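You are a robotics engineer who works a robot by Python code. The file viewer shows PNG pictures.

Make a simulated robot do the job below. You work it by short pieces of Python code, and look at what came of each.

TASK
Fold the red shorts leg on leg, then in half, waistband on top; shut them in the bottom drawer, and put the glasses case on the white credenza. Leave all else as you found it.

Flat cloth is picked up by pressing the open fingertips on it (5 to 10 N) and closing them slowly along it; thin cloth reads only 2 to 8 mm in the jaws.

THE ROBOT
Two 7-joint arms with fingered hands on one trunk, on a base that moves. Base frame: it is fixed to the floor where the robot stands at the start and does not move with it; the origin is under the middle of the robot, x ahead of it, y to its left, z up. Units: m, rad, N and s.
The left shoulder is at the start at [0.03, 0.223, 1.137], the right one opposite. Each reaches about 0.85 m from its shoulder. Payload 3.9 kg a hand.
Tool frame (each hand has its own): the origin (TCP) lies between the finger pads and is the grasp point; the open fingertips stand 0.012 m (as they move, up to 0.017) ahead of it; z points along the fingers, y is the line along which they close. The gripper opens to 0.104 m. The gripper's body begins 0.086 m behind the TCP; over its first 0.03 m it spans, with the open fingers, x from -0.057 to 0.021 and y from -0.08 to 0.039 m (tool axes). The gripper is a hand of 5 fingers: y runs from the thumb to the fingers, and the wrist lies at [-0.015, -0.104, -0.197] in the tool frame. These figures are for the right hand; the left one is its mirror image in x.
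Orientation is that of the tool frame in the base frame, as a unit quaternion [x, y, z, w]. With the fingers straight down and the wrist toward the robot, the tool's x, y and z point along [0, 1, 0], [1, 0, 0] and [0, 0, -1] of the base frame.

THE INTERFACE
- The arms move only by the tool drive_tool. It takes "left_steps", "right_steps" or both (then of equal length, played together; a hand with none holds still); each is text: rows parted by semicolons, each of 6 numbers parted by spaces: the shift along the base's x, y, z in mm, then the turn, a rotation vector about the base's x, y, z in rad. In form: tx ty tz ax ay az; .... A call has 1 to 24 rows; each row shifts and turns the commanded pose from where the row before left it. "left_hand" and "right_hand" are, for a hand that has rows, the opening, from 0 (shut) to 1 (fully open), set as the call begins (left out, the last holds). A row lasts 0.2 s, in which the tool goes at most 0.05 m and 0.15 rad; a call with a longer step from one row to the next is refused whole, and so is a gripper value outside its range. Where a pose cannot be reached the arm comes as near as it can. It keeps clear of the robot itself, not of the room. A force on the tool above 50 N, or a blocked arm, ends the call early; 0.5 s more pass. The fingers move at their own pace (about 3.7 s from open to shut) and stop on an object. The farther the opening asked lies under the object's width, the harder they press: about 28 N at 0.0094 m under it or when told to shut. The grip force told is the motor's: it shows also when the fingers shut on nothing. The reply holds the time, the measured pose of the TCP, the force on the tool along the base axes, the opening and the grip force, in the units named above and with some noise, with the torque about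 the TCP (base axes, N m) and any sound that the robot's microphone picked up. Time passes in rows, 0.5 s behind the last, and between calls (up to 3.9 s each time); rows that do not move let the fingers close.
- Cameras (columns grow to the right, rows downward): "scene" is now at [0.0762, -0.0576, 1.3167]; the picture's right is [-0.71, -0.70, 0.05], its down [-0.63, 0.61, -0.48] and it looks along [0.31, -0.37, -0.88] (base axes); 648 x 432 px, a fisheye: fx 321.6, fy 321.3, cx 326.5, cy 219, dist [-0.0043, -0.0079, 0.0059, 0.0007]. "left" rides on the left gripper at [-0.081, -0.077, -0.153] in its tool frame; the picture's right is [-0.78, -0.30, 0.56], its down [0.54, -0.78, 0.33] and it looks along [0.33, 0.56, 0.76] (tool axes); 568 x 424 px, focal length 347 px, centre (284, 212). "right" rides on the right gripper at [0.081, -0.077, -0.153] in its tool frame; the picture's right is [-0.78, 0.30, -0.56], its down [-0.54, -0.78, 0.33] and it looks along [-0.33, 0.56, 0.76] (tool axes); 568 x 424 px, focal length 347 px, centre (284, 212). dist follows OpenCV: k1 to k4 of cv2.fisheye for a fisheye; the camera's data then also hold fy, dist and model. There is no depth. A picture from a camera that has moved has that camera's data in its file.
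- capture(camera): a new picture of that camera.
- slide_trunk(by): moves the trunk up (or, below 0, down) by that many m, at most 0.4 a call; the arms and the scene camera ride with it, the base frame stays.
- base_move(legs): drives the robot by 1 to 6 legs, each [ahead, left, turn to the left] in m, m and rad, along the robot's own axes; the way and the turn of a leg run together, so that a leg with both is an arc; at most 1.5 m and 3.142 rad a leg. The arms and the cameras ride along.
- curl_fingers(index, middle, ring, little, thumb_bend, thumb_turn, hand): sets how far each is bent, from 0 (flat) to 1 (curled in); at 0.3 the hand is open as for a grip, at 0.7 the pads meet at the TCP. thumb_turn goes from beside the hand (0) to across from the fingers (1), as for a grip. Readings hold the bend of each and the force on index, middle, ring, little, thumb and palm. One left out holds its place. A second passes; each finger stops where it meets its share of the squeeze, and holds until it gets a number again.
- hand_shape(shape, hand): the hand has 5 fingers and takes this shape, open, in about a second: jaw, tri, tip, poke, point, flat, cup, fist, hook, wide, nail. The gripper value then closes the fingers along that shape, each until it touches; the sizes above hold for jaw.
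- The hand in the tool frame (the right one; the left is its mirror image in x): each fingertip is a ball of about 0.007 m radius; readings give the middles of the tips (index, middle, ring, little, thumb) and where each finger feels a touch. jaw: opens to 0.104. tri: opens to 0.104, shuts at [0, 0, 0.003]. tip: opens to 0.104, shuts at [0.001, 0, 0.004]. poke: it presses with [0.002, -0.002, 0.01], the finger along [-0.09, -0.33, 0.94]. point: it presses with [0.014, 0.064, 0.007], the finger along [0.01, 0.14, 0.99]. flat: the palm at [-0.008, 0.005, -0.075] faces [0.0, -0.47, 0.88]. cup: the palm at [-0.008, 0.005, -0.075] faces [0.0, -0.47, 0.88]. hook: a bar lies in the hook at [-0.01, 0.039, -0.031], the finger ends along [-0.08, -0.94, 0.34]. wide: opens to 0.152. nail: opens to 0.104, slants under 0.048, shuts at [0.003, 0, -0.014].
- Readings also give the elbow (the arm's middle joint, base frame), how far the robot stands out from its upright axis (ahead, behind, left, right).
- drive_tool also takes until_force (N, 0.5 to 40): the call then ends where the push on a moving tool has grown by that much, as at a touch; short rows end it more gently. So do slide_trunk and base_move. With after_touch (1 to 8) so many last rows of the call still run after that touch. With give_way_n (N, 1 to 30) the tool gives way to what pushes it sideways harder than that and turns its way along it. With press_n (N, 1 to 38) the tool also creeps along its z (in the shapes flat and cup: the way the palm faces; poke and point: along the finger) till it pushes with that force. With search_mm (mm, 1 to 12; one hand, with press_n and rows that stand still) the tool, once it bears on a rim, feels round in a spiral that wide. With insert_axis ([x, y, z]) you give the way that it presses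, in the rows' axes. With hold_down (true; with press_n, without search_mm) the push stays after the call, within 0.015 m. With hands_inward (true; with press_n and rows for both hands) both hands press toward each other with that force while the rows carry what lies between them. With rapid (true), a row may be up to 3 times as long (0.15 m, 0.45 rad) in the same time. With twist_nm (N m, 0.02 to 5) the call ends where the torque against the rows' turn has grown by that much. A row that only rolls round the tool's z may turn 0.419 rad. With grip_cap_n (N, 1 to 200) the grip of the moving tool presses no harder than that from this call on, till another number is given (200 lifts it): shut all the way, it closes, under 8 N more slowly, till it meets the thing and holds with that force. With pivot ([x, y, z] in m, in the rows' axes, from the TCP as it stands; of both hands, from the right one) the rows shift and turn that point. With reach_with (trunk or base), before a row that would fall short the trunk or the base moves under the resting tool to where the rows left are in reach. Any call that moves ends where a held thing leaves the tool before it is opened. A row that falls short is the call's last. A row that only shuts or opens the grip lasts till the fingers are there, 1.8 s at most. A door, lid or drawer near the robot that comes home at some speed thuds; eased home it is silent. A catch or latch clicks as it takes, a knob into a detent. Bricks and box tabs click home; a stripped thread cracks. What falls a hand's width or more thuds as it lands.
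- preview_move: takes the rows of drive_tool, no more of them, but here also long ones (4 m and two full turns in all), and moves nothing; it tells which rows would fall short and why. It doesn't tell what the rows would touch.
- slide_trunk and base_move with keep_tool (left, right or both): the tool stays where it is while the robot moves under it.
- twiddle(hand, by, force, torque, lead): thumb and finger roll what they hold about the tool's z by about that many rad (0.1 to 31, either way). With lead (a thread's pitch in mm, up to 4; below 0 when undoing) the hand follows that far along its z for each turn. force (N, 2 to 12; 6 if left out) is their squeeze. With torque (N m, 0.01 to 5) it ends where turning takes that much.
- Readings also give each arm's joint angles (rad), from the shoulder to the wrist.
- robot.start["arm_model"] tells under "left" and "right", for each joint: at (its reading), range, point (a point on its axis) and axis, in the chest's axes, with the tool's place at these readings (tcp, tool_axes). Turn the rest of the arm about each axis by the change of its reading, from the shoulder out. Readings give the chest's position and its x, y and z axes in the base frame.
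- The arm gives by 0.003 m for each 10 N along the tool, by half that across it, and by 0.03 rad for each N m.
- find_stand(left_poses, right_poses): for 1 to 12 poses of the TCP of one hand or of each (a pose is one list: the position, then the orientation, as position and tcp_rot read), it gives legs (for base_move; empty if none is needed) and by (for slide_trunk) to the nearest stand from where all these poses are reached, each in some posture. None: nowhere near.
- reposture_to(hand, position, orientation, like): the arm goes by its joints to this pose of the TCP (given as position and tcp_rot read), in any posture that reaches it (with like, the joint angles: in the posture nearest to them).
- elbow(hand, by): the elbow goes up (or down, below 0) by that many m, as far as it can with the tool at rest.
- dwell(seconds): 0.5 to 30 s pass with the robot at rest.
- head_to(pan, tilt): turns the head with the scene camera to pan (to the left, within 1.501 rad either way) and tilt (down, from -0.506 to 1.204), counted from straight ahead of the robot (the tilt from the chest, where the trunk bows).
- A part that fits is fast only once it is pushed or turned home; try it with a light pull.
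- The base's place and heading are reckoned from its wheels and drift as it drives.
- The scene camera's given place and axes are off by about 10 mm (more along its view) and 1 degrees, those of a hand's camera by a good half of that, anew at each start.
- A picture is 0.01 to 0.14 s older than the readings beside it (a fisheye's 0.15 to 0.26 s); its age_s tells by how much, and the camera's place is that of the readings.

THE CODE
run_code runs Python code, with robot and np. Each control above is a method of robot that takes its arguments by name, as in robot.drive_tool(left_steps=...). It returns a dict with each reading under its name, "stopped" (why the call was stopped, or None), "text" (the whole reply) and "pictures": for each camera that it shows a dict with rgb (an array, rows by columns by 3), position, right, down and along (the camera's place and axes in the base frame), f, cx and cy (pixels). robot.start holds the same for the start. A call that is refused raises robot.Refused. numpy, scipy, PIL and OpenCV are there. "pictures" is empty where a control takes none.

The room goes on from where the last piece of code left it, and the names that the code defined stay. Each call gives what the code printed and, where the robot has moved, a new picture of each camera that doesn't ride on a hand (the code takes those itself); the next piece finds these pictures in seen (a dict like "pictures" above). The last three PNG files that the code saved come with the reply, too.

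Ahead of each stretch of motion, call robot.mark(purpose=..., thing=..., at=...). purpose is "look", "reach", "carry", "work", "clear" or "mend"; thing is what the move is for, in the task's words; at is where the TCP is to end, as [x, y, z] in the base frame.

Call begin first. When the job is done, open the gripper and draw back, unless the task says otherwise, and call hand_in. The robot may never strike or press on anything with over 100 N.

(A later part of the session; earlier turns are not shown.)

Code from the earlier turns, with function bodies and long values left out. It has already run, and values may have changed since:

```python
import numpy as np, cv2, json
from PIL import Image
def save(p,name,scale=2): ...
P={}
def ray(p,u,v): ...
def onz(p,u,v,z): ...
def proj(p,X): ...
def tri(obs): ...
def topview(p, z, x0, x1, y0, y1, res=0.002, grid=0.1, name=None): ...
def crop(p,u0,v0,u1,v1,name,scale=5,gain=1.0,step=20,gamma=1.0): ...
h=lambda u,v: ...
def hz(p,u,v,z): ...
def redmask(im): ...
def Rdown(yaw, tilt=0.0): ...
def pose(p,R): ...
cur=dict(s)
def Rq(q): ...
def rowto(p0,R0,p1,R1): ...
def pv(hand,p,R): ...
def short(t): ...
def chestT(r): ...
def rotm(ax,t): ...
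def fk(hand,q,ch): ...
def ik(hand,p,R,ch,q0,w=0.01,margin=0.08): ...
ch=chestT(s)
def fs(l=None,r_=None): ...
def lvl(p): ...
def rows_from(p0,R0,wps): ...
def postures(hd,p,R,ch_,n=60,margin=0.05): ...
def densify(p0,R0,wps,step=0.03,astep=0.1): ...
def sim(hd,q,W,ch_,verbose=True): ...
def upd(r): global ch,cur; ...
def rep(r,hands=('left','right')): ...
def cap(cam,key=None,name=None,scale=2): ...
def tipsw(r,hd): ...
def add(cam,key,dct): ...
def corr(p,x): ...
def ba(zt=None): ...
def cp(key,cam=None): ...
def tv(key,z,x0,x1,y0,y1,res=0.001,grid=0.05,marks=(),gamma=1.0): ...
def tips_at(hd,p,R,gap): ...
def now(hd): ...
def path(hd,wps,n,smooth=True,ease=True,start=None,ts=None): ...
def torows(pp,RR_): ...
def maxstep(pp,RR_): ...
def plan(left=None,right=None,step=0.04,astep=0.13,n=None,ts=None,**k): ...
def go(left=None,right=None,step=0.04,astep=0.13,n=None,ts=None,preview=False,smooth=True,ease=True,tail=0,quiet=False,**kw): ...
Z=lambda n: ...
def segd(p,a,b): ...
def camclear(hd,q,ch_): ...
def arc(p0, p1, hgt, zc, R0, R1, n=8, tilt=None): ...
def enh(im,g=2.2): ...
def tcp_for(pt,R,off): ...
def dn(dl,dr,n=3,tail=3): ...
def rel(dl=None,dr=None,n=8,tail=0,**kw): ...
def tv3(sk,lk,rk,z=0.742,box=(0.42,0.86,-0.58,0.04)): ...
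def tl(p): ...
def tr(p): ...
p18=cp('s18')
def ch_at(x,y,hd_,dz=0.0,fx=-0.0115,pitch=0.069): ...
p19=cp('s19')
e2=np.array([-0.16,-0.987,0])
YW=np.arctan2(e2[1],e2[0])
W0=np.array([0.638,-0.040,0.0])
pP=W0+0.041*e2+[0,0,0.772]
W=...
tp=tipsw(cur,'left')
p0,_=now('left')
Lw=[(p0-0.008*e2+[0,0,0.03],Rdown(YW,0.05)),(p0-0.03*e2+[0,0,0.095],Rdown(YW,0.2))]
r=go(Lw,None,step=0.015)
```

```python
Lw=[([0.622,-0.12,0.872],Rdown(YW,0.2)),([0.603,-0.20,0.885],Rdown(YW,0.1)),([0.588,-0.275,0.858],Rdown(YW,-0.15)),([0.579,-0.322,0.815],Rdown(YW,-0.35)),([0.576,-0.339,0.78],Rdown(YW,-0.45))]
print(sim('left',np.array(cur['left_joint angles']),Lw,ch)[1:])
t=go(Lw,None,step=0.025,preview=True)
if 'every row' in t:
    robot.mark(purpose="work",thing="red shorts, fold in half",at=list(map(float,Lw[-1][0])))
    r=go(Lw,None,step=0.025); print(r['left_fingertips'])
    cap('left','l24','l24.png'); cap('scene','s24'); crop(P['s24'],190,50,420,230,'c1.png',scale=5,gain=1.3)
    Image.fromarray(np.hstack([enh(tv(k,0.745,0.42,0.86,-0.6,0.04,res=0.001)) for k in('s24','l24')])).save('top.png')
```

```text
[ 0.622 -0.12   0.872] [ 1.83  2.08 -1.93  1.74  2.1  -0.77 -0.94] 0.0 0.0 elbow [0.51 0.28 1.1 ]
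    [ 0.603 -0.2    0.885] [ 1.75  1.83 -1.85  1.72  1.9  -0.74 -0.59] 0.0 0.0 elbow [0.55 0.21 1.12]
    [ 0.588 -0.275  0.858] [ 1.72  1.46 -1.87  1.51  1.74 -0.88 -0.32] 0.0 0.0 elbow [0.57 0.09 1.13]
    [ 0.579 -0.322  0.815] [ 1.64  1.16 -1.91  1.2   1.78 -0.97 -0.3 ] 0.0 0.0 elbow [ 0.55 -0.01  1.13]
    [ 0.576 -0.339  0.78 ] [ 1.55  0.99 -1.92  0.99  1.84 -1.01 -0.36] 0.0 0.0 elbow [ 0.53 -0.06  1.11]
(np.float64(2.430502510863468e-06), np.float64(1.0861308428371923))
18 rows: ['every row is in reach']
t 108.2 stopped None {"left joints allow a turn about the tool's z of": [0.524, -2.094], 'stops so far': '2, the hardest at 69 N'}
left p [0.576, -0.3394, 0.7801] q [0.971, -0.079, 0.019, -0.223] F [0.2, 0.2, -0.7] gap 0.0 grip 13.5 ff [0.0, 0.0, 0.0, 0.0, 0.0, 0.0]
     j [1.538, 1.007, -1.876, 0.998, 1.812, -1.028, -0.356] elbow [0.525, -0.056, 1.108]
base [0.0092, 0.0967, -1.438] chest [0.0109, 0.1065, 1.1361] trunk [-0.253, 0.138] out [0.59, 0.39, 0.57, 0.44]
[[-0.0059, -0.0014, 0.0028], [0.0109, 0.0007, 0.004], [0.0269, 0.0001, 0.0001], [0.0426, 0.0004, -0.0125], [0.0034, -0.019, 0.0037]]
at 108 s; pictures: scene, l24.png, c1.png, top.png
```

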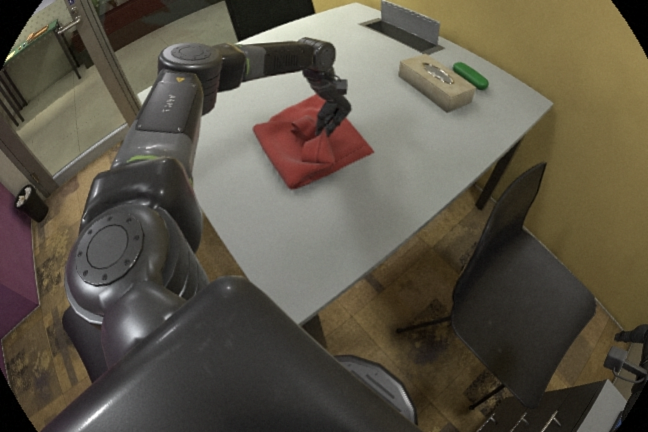

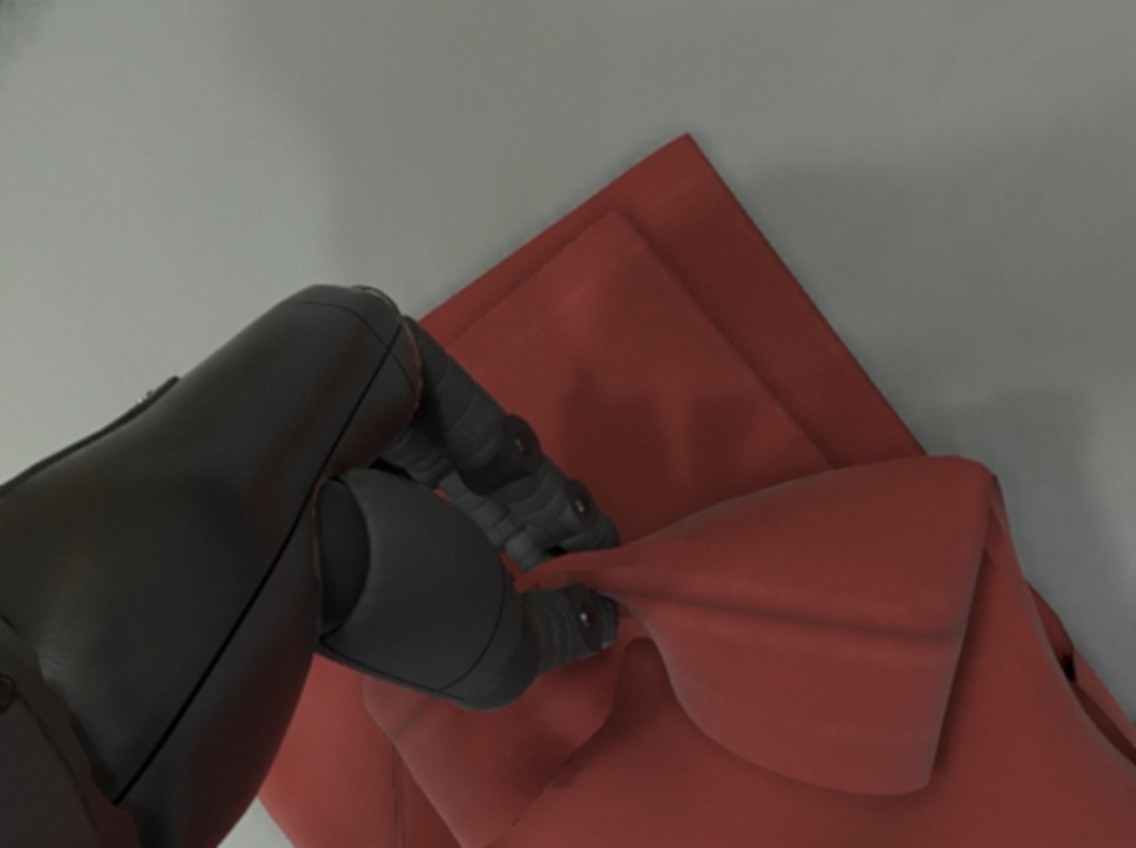

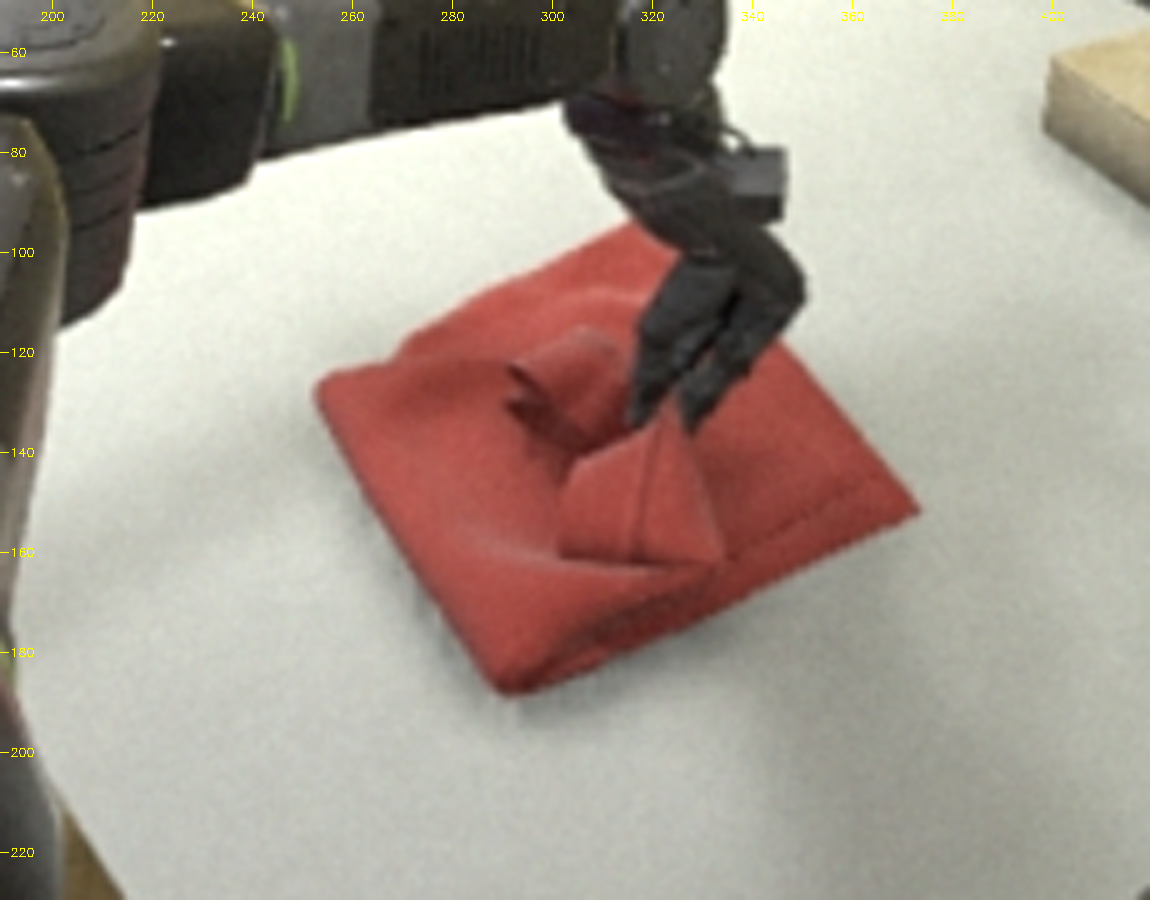

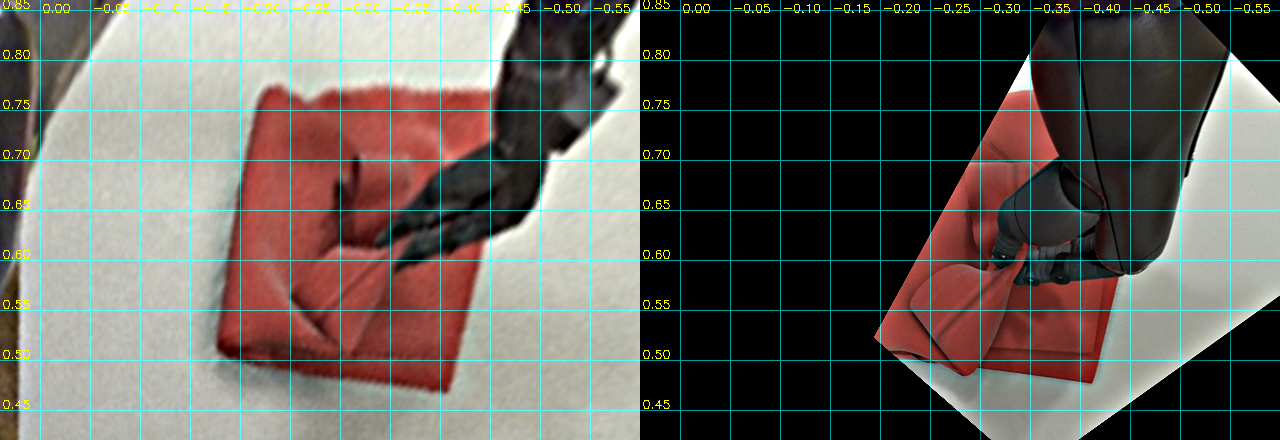

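```python
robot.mark(purpose="clear",thing="red shorts",at=[0.575,-0.345,0.79])
p0,R0=now('left')
r=go([(p0+0.004*e2+[0,0,0.006],Rdown(YW,-0.15))],None,n=12,tail=2,left_hand=0.8); print(tipsw(cur,'left'))
cap('left','l25','l25.png'); cap('scene','s25'); crop(P['s25'],190,50,420,230,'c1.png',scale=5,gain=1.3)
Image.fromarray(np.hstack([enh(tv(k,0.75,0.42,0.86,-0.6,0.04,res=0.001)) for k in('s25','l25')])).save('top.png')
```

```text
t 111.1 stopped None {'left_mean force': [0.07, 0.17, -0.06], 'right_mean force': [-0.11, 0.24, -0.35], "left joints allow a turn about the tool's z of": [0.873, -2.618], 'stops so far': '2, the hardest at 69 N'}
left p [0.5757, -0.3433, 0.7868] q [0.994, -0.082, 0.007, -0.076] F [0.2, 0.1, -0.1] gap 0.0849 grip 0.1 ff [0.1, 0.1, 0.0, 0.0, 0.1, 0.1]
     j [1.48, 1.206, -1.792, 1.234, 1.831, -0.731, -0.387] elbow [0.55, 0.005, 1.108]
base [0.0092, 0.0967, -1.438] chest [0.0109, 0.1068, 1.1361] trunk [-0.253, 0.138] out [0.59, 0.39, 0.59, 0.44]
[[ 0.5618 -0.3894  0.7755]
 [ 0.579  -0.393   0.775 ]
 [ 0.5945 -0.396   0.7795]
 [ 0.6095 -0.4004  0.7939]
 [ 0.5839 -0.2941  0.792 ]]
at 111 s; pictures: scene, l25.png, c1.png, top.png
```

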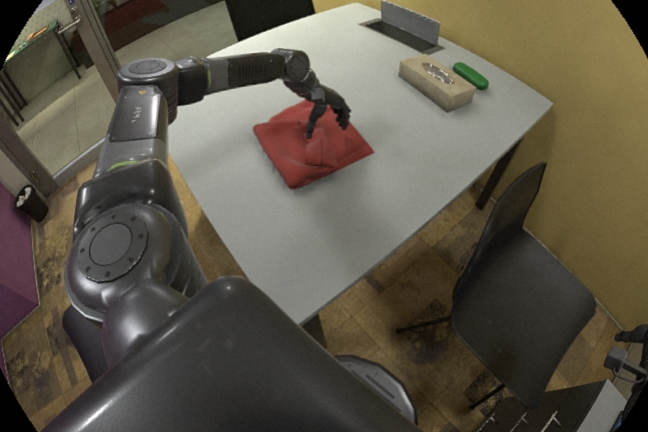

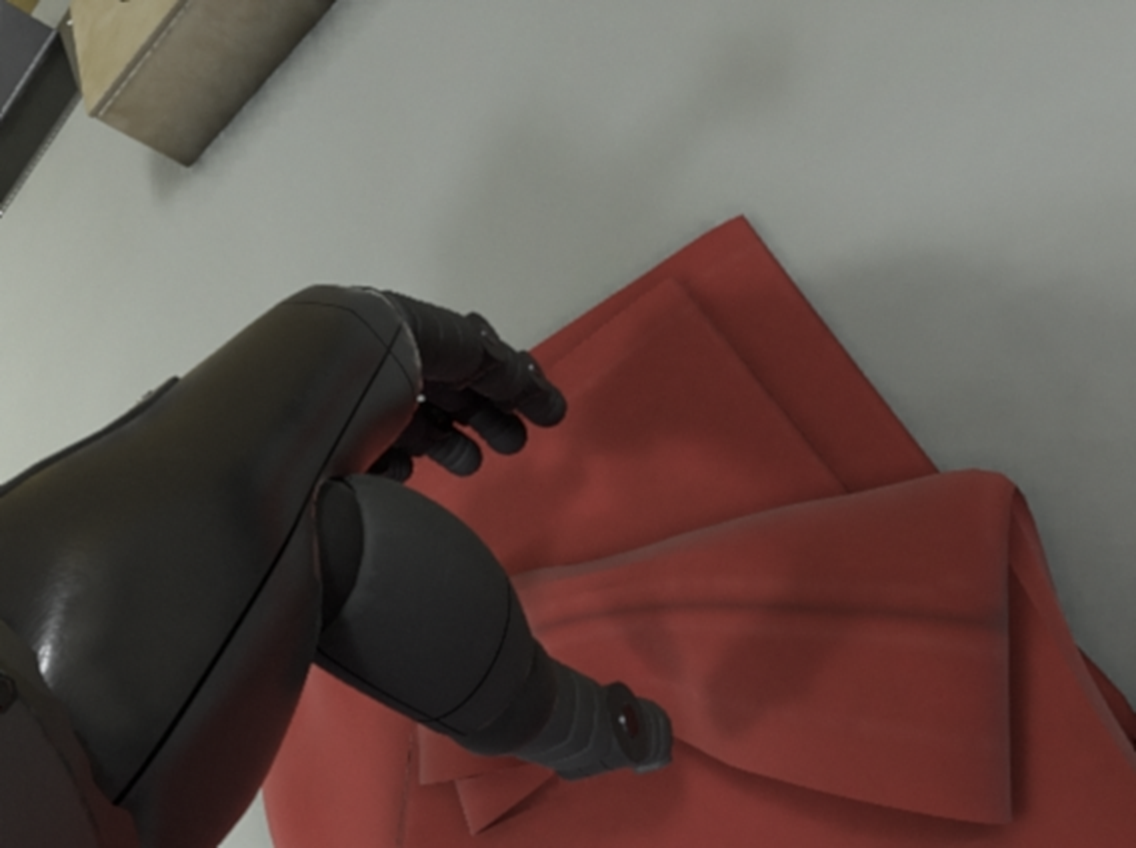

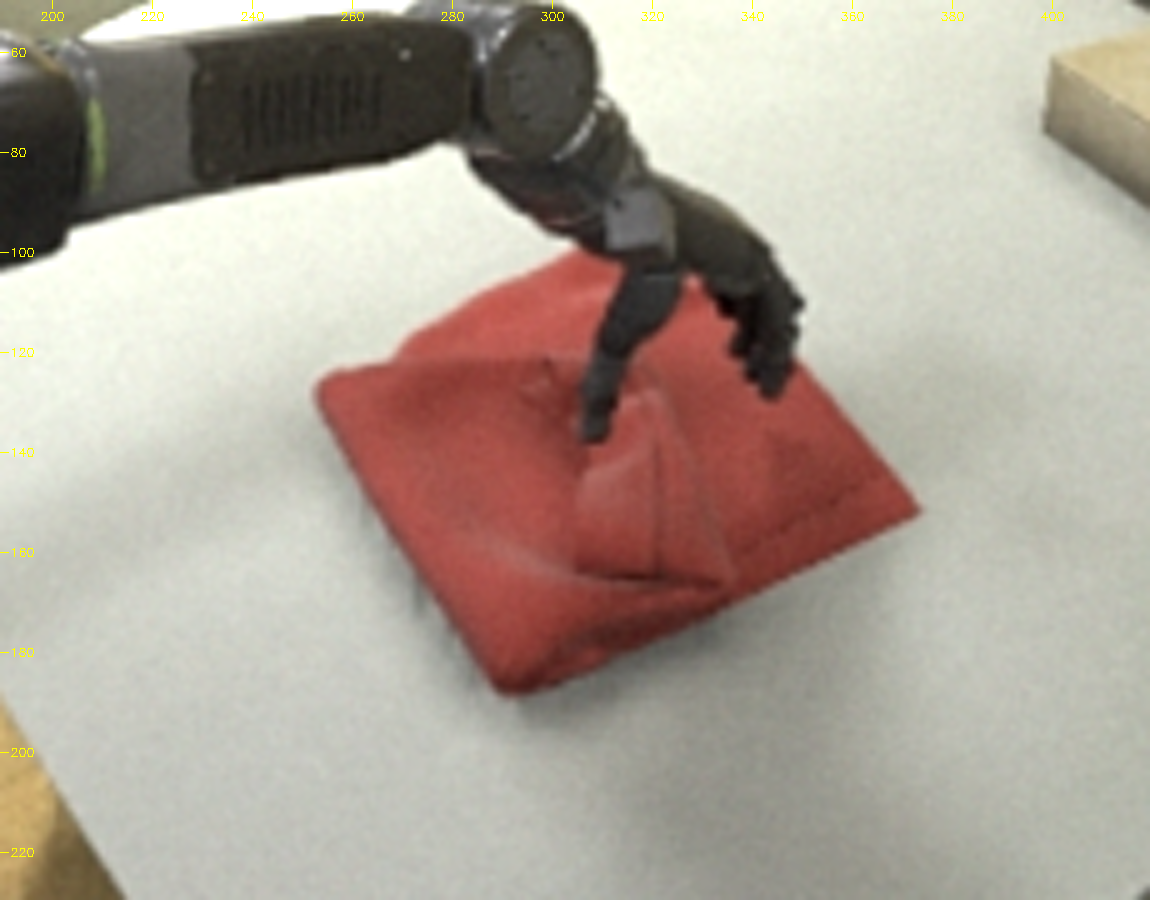

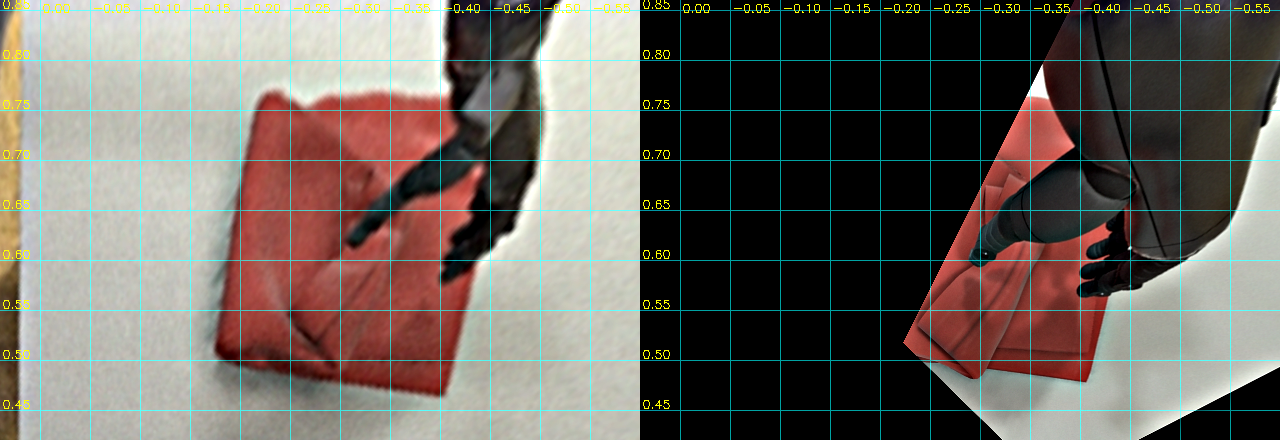

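```python
a25,b25=cp('s25'),cp('l25')
print('near corner',tri([(a25,304.8,163.8),(b25,*h(1010,822))]))
print('fold near end',tri([(a25,336,166),(b25,*h(1012,485))]))
print('seam near end',tri([(a25,321,165),(b25,*h(1005,628))]))
print('far corner',tri([(a25,294,127),(b25,*h(473,833))]))
for z in (0.75,0.76,0.77): print(z,hz(b25,680,742,z),hz(b25,780,783,z),hz(b25,900,810,z),'|',onz(a25,305.5,143,z),onz(a25,305,150,z))
crop(P['s25'],270,100,360,190,'c1.png',scale=11,gain=1.5,step=10)
```

```text
near corner (array([ 0.5329, -0.2399,  0.7669]), [0.0004, 0.0004])
fold near end (array([ 0.4828, -0.2932,  0.7609]), [0.001, 0.001])
seam near end (array([ 0.5069, -0.2689,  0.7627]), [0.0006, 0.0006])
far corner (array([ 0.6707, -0.3042,  0.7563]), [0.0014, 0.0014])
0.75 [ 0.5945 -0.2908  0.75  ] [ 0.5761 -0.2686  0.75  ] [ 0.5542 -0.2498  0.75  ] | [ 0.6051 -0.2929  0.75  ] [ 0.5851 -0.2765  0.75  ]
0.76 [ 0.59   -0.2901  0.76  ] [ 0.5726 -0.2689  0.76  ] [ 0.5517 -0.2511  0.76  ] | [ 0.5961 -0.2875  0.76  ] [ 0.5764 -0.2714  0.76  ]
0.77 [ 0.5856 -0.2894  0.77  ] [ 0.569  -0.2693  0.77  ] [ 0.5493 -0.2524  0.77  ] | [ 0.5872 -0.2821  0.77  ] [ 0.5678 -0.2663  0.77  ]
at 111 s; pictures: c1.png
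```

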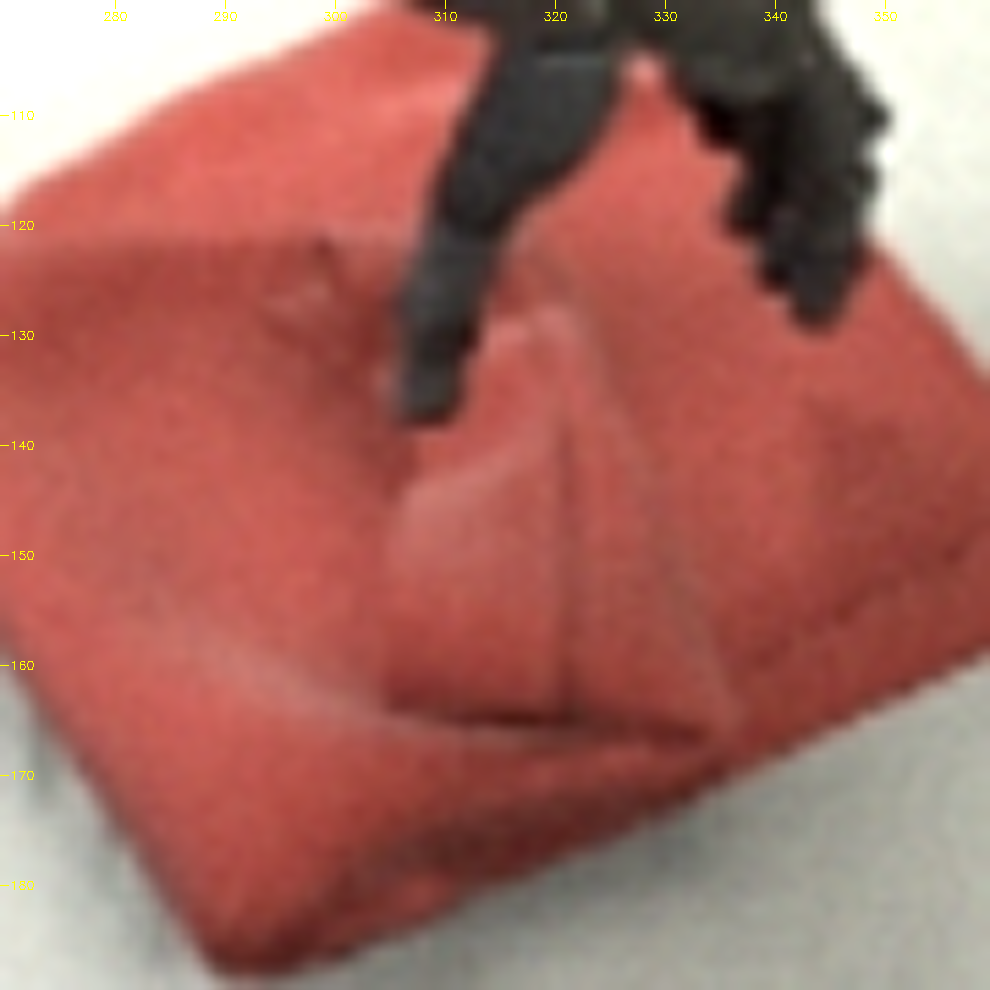

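```python
THo=[0,-0.0592,0.002]
def tl2(p,tilt=0.5,yaw=YW-0.1): 
    R=Rdown(yaw,tilt); return (tcp_for(p,R,THo),R)
Lw=[tl2([0.59,-0.268,0.79],0.2,YW),tl2([0.594,-0.252,0.772],0.45),tl2([0.592,-0.256,0.752])]
Pw=[tl2([0.583,-0.295,0.752]),tl2([0.574,-0.33,0.765]),tl2([0.565,-0.37,0.785]),tl2([0.555,-0.42,0.785])]
print(sim('left',np.array(cur['left_joint angles']),Lw+Pw,ch)[1:])
t=go(Lw+Pw,None,preview=True)
robot.mark(purpose="mend",thing="red shorts, curled waistband",at=list(map(float,Lw[-1][0])))
r=go(Lw,None,n=10,tail=2,left_hand=1.0); print(tipsw(cur,'left')[4])
cap('left','l26','l26.png'); cap('scene','s26'); crop(P['s26'],190,50,420,230,'c1.png',scale=5,gain=1.3)
```

```text
[ 0.581 -0.325  0.804] [ 1.3   1.43 -1.68  1.45  2.21 -0.36 -0.79] 0.0 0.0 elbow [0.57 0.08 1.11]
    [ 0.58  -0.303  0.8  ] [-0.03  1.39 -0.33  1.42  2.83 -0.44 -1.62] 0.0 0.0 elbow [0.56 0.13 1.06]
    [ 0.579 -0.305  0.782] [-0.03  1.29 -0.29  1.37  2.83 -0.47 -1.7 ] 0.0 0.0 elbow [0.55 0.13 1.04]
    [ 0.57  -0.344  0.782] [ 0.25  1.23 -0.49  1.3   2.66 -0.46 -1.55] 0.0 0.0 elbow [0.55 0.1  1.02]
    [ 0.561 -0.379  0.795] [ 0.46  1.19 -0.64  1.26  2.53 -0.45 -1.41] 0.0 0.0 elbow [0.55 0.07 1.02]
    [ 0.552 -0.419  0.815] [ 0.67  1.14 -0.78  1.2   2.38 -0.46 -1.25] 0.0 0.0 elbow [0.54 0.04 1.02]
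    [ 0.542 -0.469  0.815] [ 0.85  1.   -0.87  1.03  2.27 -0.5  -1.2 ] 0.0 0.0 elbow [ 0.52 -0.01  1.01]
(np.float64(6.409105100650546e-05), np.float64(1.0058263392681688))
13 rows: ['every row is in reach']
t 114.4 stopped None {'left_mean force': [-0.66, 0.34, -0.09], 'right_mean force': [-0.04, 0.39, -0.15], "left joints allow a turn about the tool's z of": [2.094, -0.698], 'stops so far': '2, the hardest at 69 N'}
left p [0.5784, -0.3044, 0.7821] q [0.961, -0.124, -0.031, 0.246] F [-0.5, 0.4, 0.0] gap 0.0967 grip 0.0 ff [0.0, 0.0, 0.0, 0.0, 0.1, 0.1]
     j [-0.054, 1.267, -0.237, 1.36, 2.759, -0.485, -1.649] elbow [0.545, 0.131, 1.031]
base [0.0092, 0.0967, -1.438] chest [0.0109, 0.108, 1.1371] trunk [-0.253, 0.138] out [0.54, 0.39, 0.64, 0.44]
[ 0.5906 -0.2551  0.7525]
at 115 s; pictures: scene, l26.png, c1.png
```

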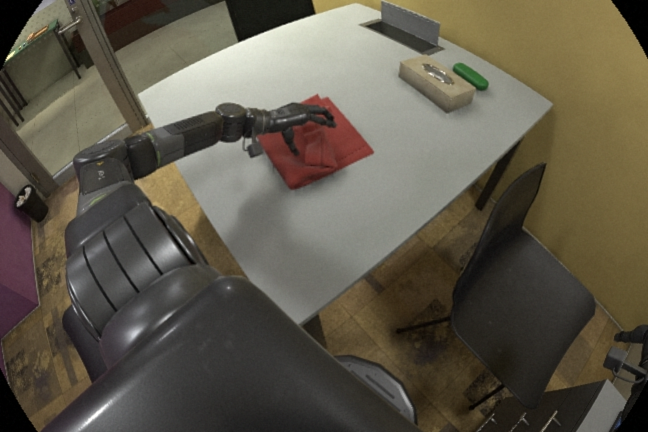

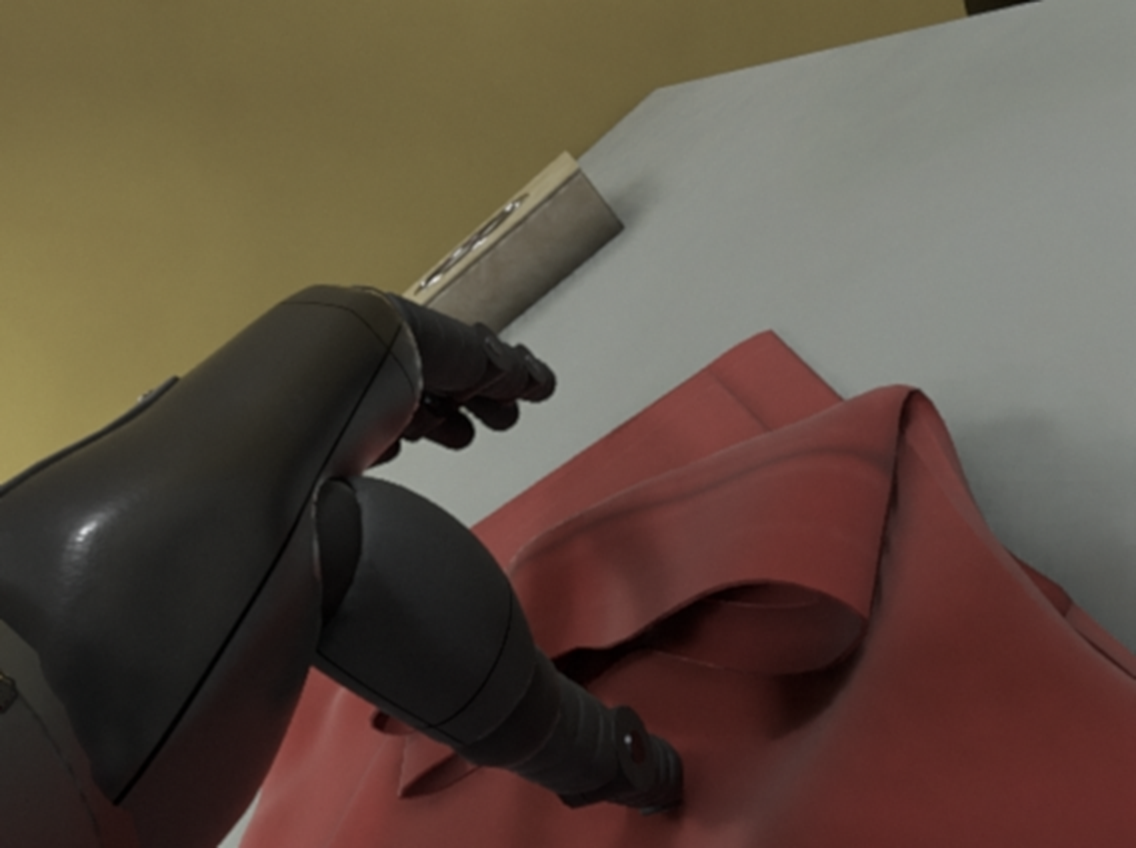

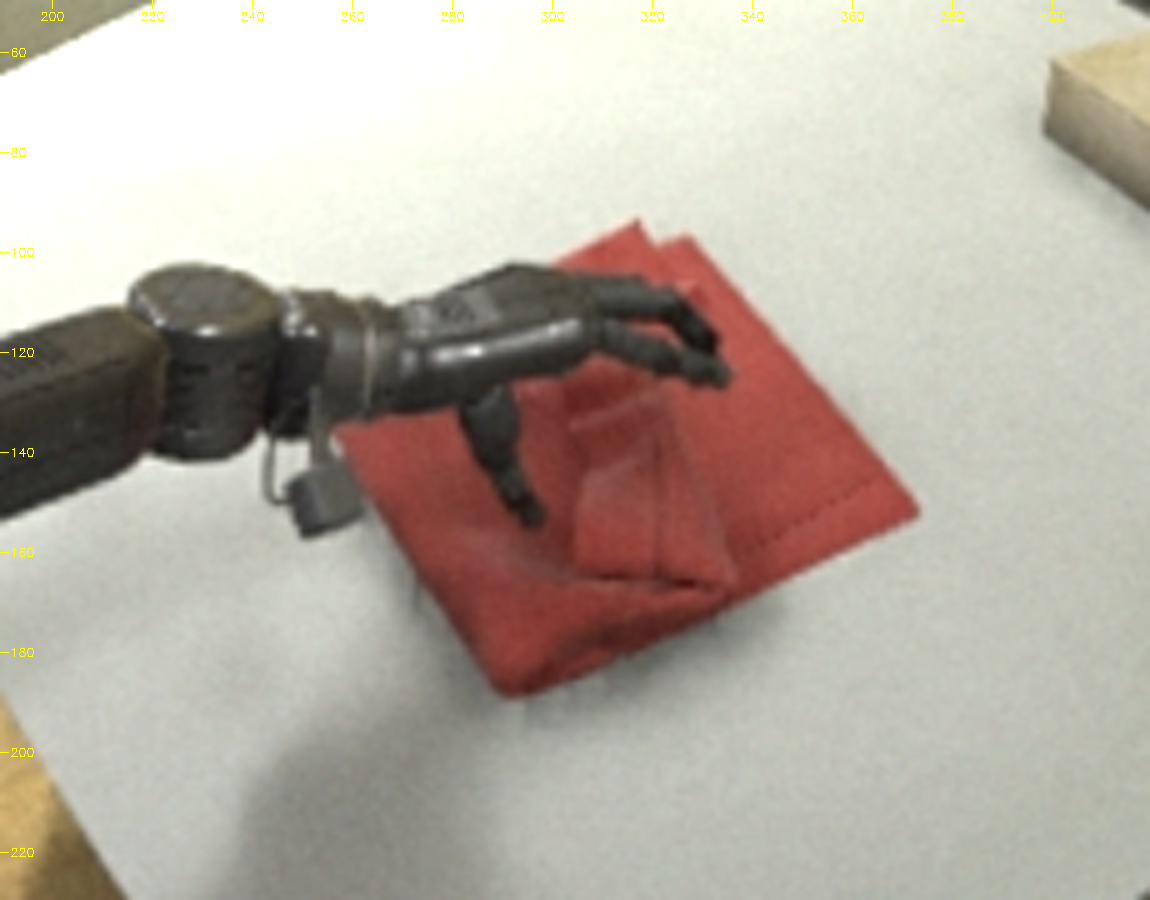

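```python
b26=cp('l26')
for uv in[(630,647),(680,660),(780,673),(575,655)]: print(uv,[hz(b26,*uv,z).round(3).tolist() for z in(0.745,0.75,0.755)])
Pw=[tl2([0.590,-0.268,0.7495]),tl2([0.586,-0.305,0.7495])]
robot.mark(purpose="mend",thing="red shorts, curled waistband",at=list(map(float,tl2([0.555,-0.42,0.785])[0])))
r=go(Pw,None,n=7,tail=2); print(tipsw(cur,'left')[4])
cap('left','l27','l27.png'); cap('scene','s27'); crop(P['s27'],190,50,420,230,'c1.png',scale=5,gain=1.3)
```

```text
(630, 647) [[0.587, -0.301, 0.745], [0.585, -0.295, 0.75], [0.583, -0.29, 0.755]]
(680, 660) [[0.575, -0.285, 0.745], [0.574, -0.28, 0.75], [0.572, -0.274, 0.755]]
(780, 673) [[0.555, -0.262, 0.745], [0.554, -0.257, 0.75], [0.553, -0.253, 0.755]]
(575, 655) [[0.605, -0.314, 0.745], [0.602, -0.308, 0.75], [0.6, -0.301, 0.755]]
t 117.7 stopped None {'left_mean force': [-0.39, 1.18, -0.01], 'right_mean force': [-0.01, 0.37, -0.35], "left joints allow a turn about the tool's z of": [1.396, -0.524], 'stops so far': '2, the hardest at 69 N'}
left p [0.5729, -0.3549, 0.7793] q [0.96, -0.128, -0.032, 0.246] F [-0.2, 1.5, 0.0] gap 0.0945 grip 0.2 ff [0.0, 0.1, 0.0, 0.0, 0.0, 0.1]
     j [0.248, 1.122, -0.347, 1.23, 2.393, -0.55, -1.401] elbow [0.532, 0.091, 0.992]
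base [0.0092, 0.0967, -1.438] chest [0.0109, 0.1078, 1.137] trunk [-0.253, 0.138] out [0.59, 0.39, 0.64, 0.44]
[ 0.5864 -0.3069  0.7513]
at 118 s; pictures: scene, l27.png, c1.png
```

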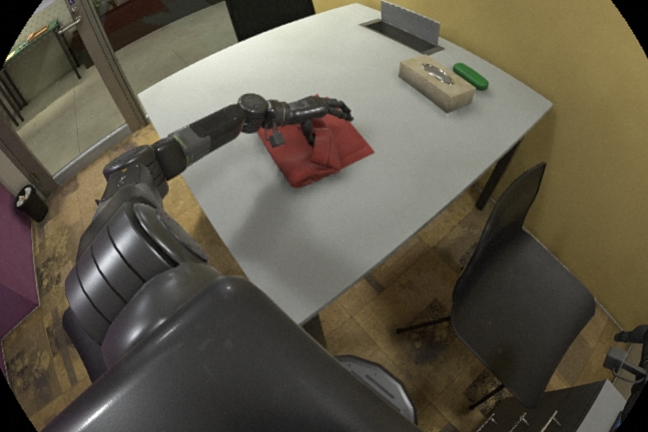

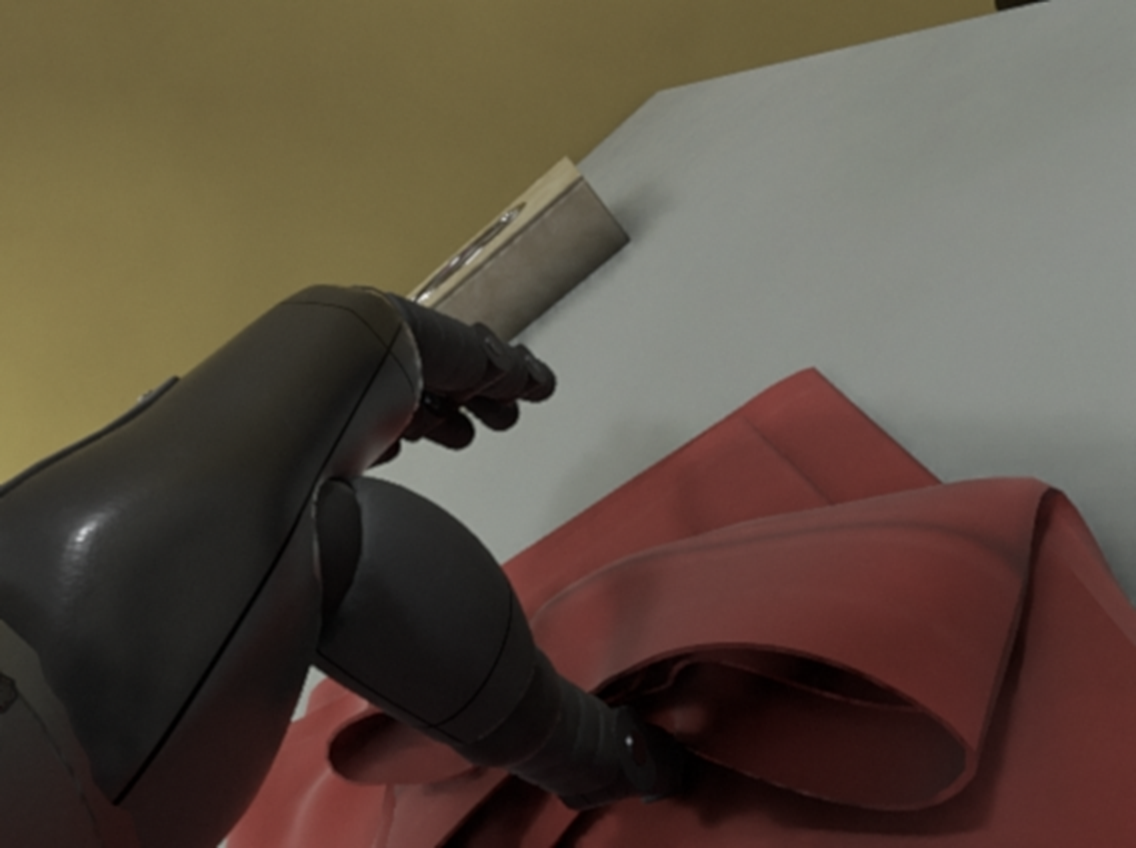

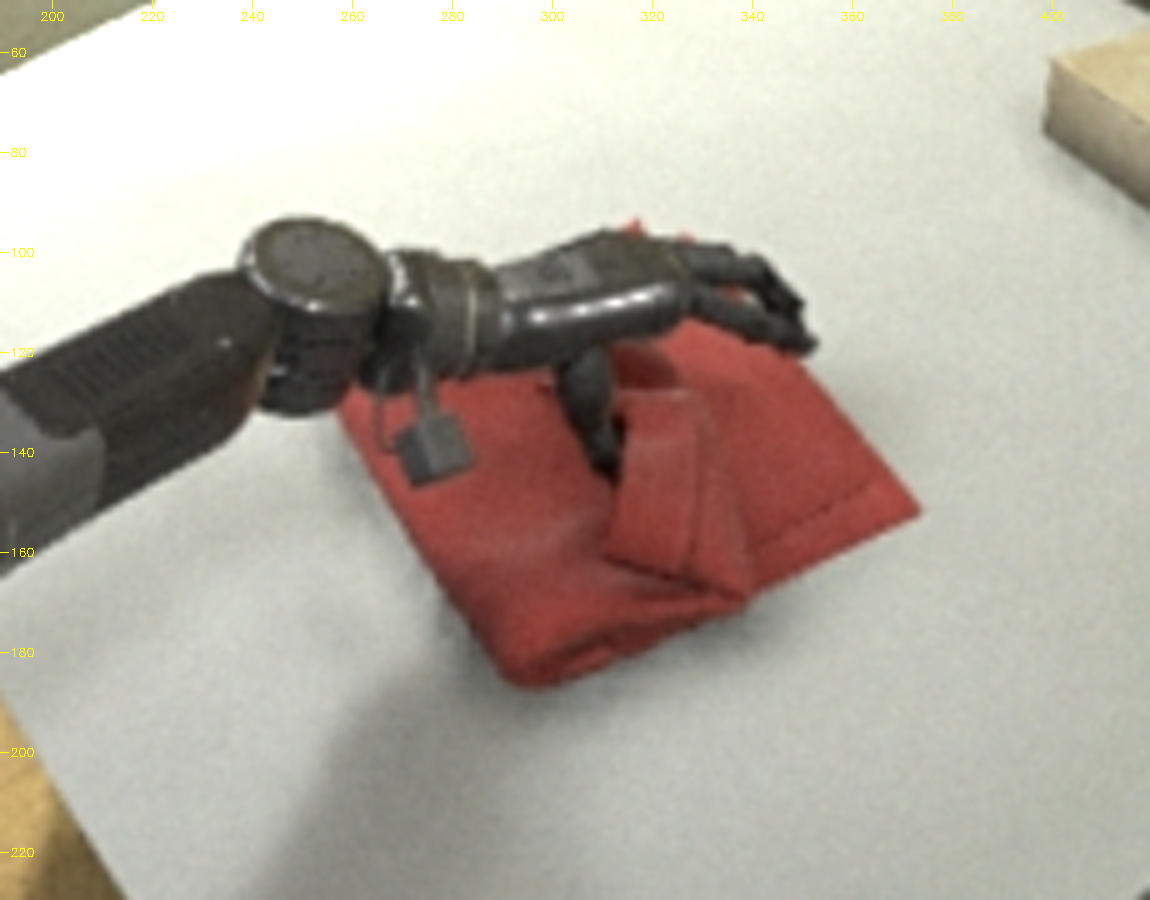

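```python
Pw=[tl2([0.585,-0.314,0.765]),tl2([0.581,-0.333,0.783]),tl2([0.575,-0.36,0.792])]
r=go(Pw,None,n=9,tail=1); print(tipsw(cur,'left')[4])
cap('left','l28','l28.png'); cap('scene','s28'); crop(P['s28'],190,50,420,230,'c1.png',scale=5,gain=1.3)
```

```text
t 122.2 stopped None {"left joints allow a turn about the tool's z of": [1.047, -0.175], 'stops so far': '2, the hardest at 69 N'}
left p [0.5619, -0.41, 0.8218] q [0.961, -0.123, -0.035, 0.244] F [-0.7, 0.4, -0.3] gap 0.0983 grip 0.0 ff [0.1, 0.1, 0.1, 0.0, 0.0, 0.0]
     j [0.539, 1.103, -0.532, 1.196, 2.194, -0.55, -1.15] elbow [0.533, 0.049, 1.003]
base [0.0092, 0.0967, -1.438] chest [0.0109, 0.1073, 1.137] trunk [-0.253, 0.138] out [0.65, 0.39, 0.62, 0.44]
[ 0.5742 -0.3596  0.7918]
at 122 s; pictures: scene, l28.png, c1.png
```

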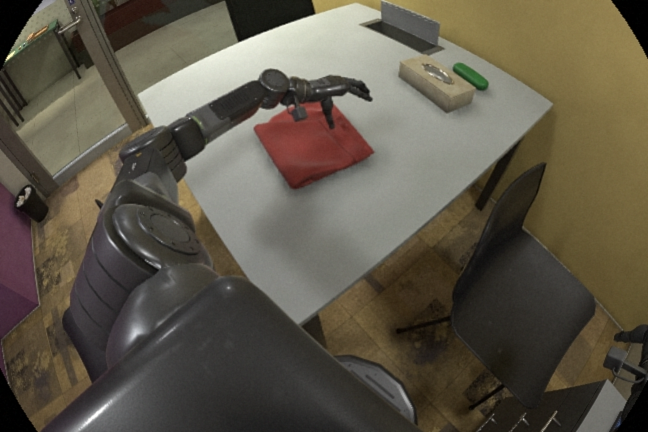

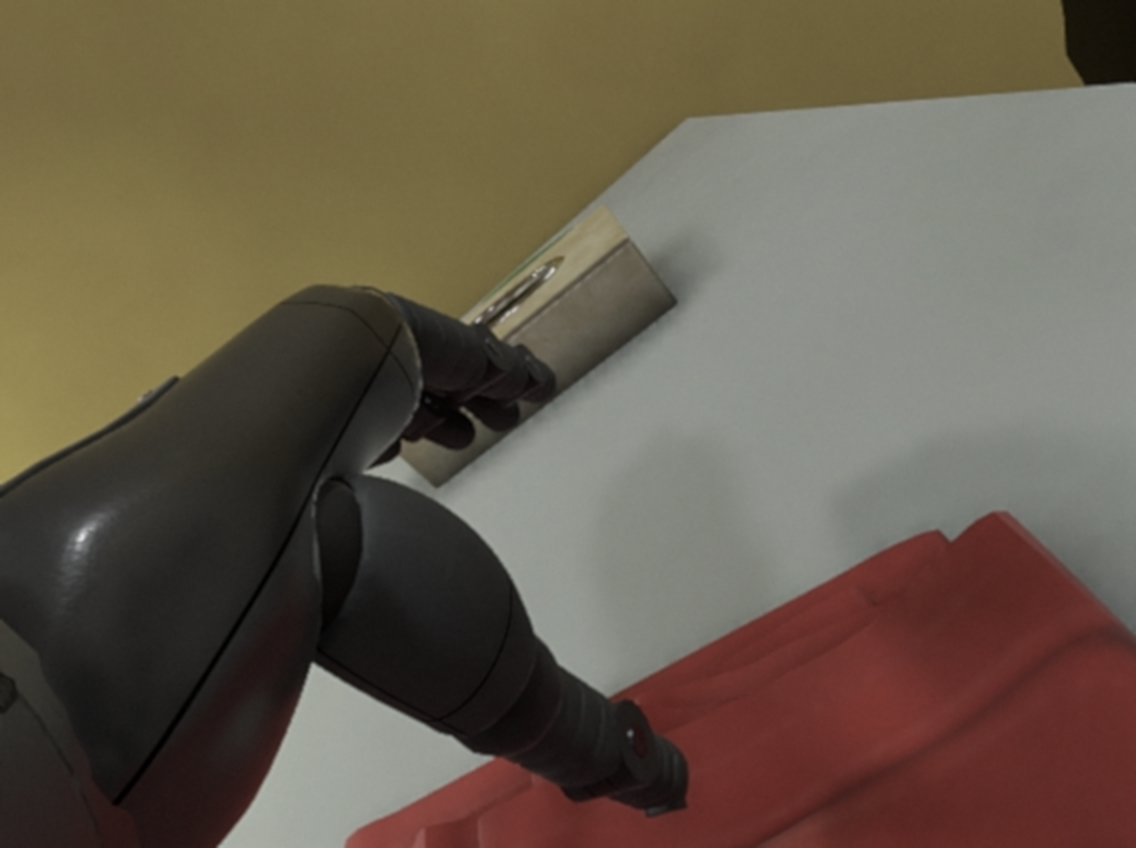

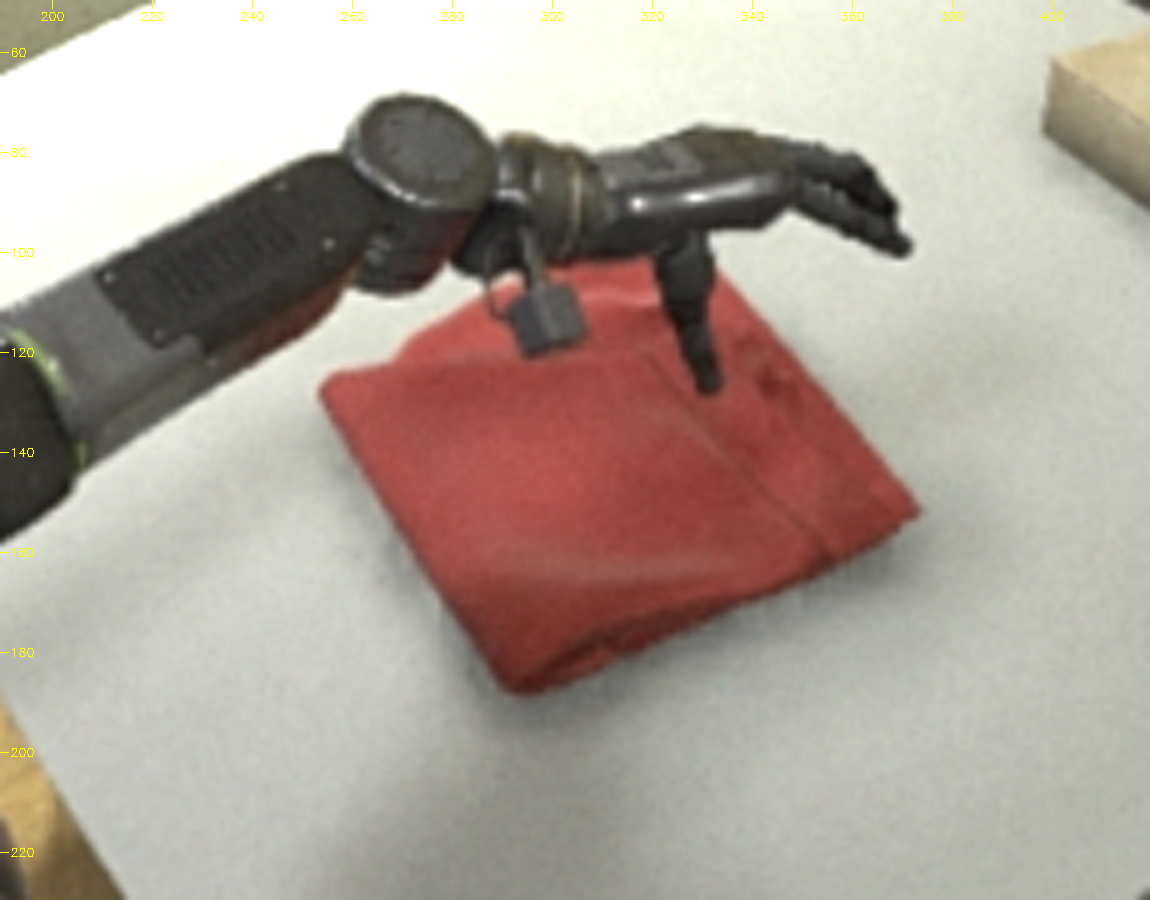

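```python
def onx(p,u,v,x):
    o,d=ray(p,u,v); return o+d*(x-o[0])/d[0]
def ony(p,u,v,y):
    o,d=ray(p,u,v); return o+d*(y-o[1])/d[1]
p20=cp('s20')
XC=-0.391
for n,uv in dict(top_post_far=(495.5,206),top_post_near=(496,252.3),mid_far=(471,223),mid_near=(470,262.7),bot_far=(445,239.5),bot_near=(442.5,273),corner_top=(507.5,146),edge_near=(512.5,293),gap_top=(506.5,200),gap1=(483.7,175),gap1b=(484,280),gap2=(458.5,280),floor_far=(438,214),floor_near=(432,297)).items(): print(n,onx(p19,*uv,XC))
for n,uv in dict(top=((483.7,197),(483,259)),mid=((461,216),(458.5,268)),bot=((438,233.5),(434.5,278))).items(): print(n,[onx(p19,*u_,XC+0.036) for u_ in uv])
print('seat corner',tri([(p19,*h(925,417)),(p20,*h(1068,818)),(cp('d'),*h(866,712))]),tri([(p19,*h(921,200)),(p20,*h(1191,606))]))
print('back tip',tri([(p19,*h(662,16)),(p20,*h(1090,326)),(p18,*h(1262,538))]))
crop(P['s28'],380,140,648,432,'c1.png',scale=4,gamma=0.55)
Image.fromarray(np.hstack([tv(k,0.45,-0.5,0.35,-0.95,-0.1,res=0.0013,grid=0.1,gamma=0.6) for k in('s19','s28')])).save('top.png')
```

```text
top_post_far [-0.391  -0.3173  0.5655]
top_post_near [-0.391  -0.1873  0.5654]
mid_far [-0.391  -0.3192  0.3939]
mid_near [-0.391  -0.1893  0.3938]
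bot_far [-0.391  -0.3257  0.1412]
bot_near [-0.391  -0.1929  0.1346]
corner_top [-0.391  -0.4565  0.6592]
edge_near [-0.391  -0.0717  0.6559]
gap_top [-0.391  -0.3117  0.6286]
gap1 [-0.391  -0.4429  0.4983]
gap1b [-0.391  -0.122   0.4984]
gap2 [-0.391  -0.1454  0.3051]
floor_far [-0.391  -0.4668  0.0356]
floor_near [-0.391  -0.1062  0.0262]
top [array([-0.355 , -0.3389,  0.563 ]), array([-0.355 , -0.1669,  0.5583])]
mid [array([-0.355, -0.338,  0.393]), array([-0.355 , -0.17  ,  0.3865])]
bot [array([-0.355 , -0.3415,  0.1567]), array([-0.355 , -0.1679,  0.1483])]
seat corner (array([-0.4549, -0.4782,  0.1772]), [0.0229, 0.0333, 0.0499]) (array([-0.3961, -0.8884,  0.3289]), [0.0119, 0.0119])
back tip (array([ 0.1324, -0.7865,  0.7475]), [0.002, 0.004, 0.0051])
at 122 s; pictures: c1.png, top.png
```

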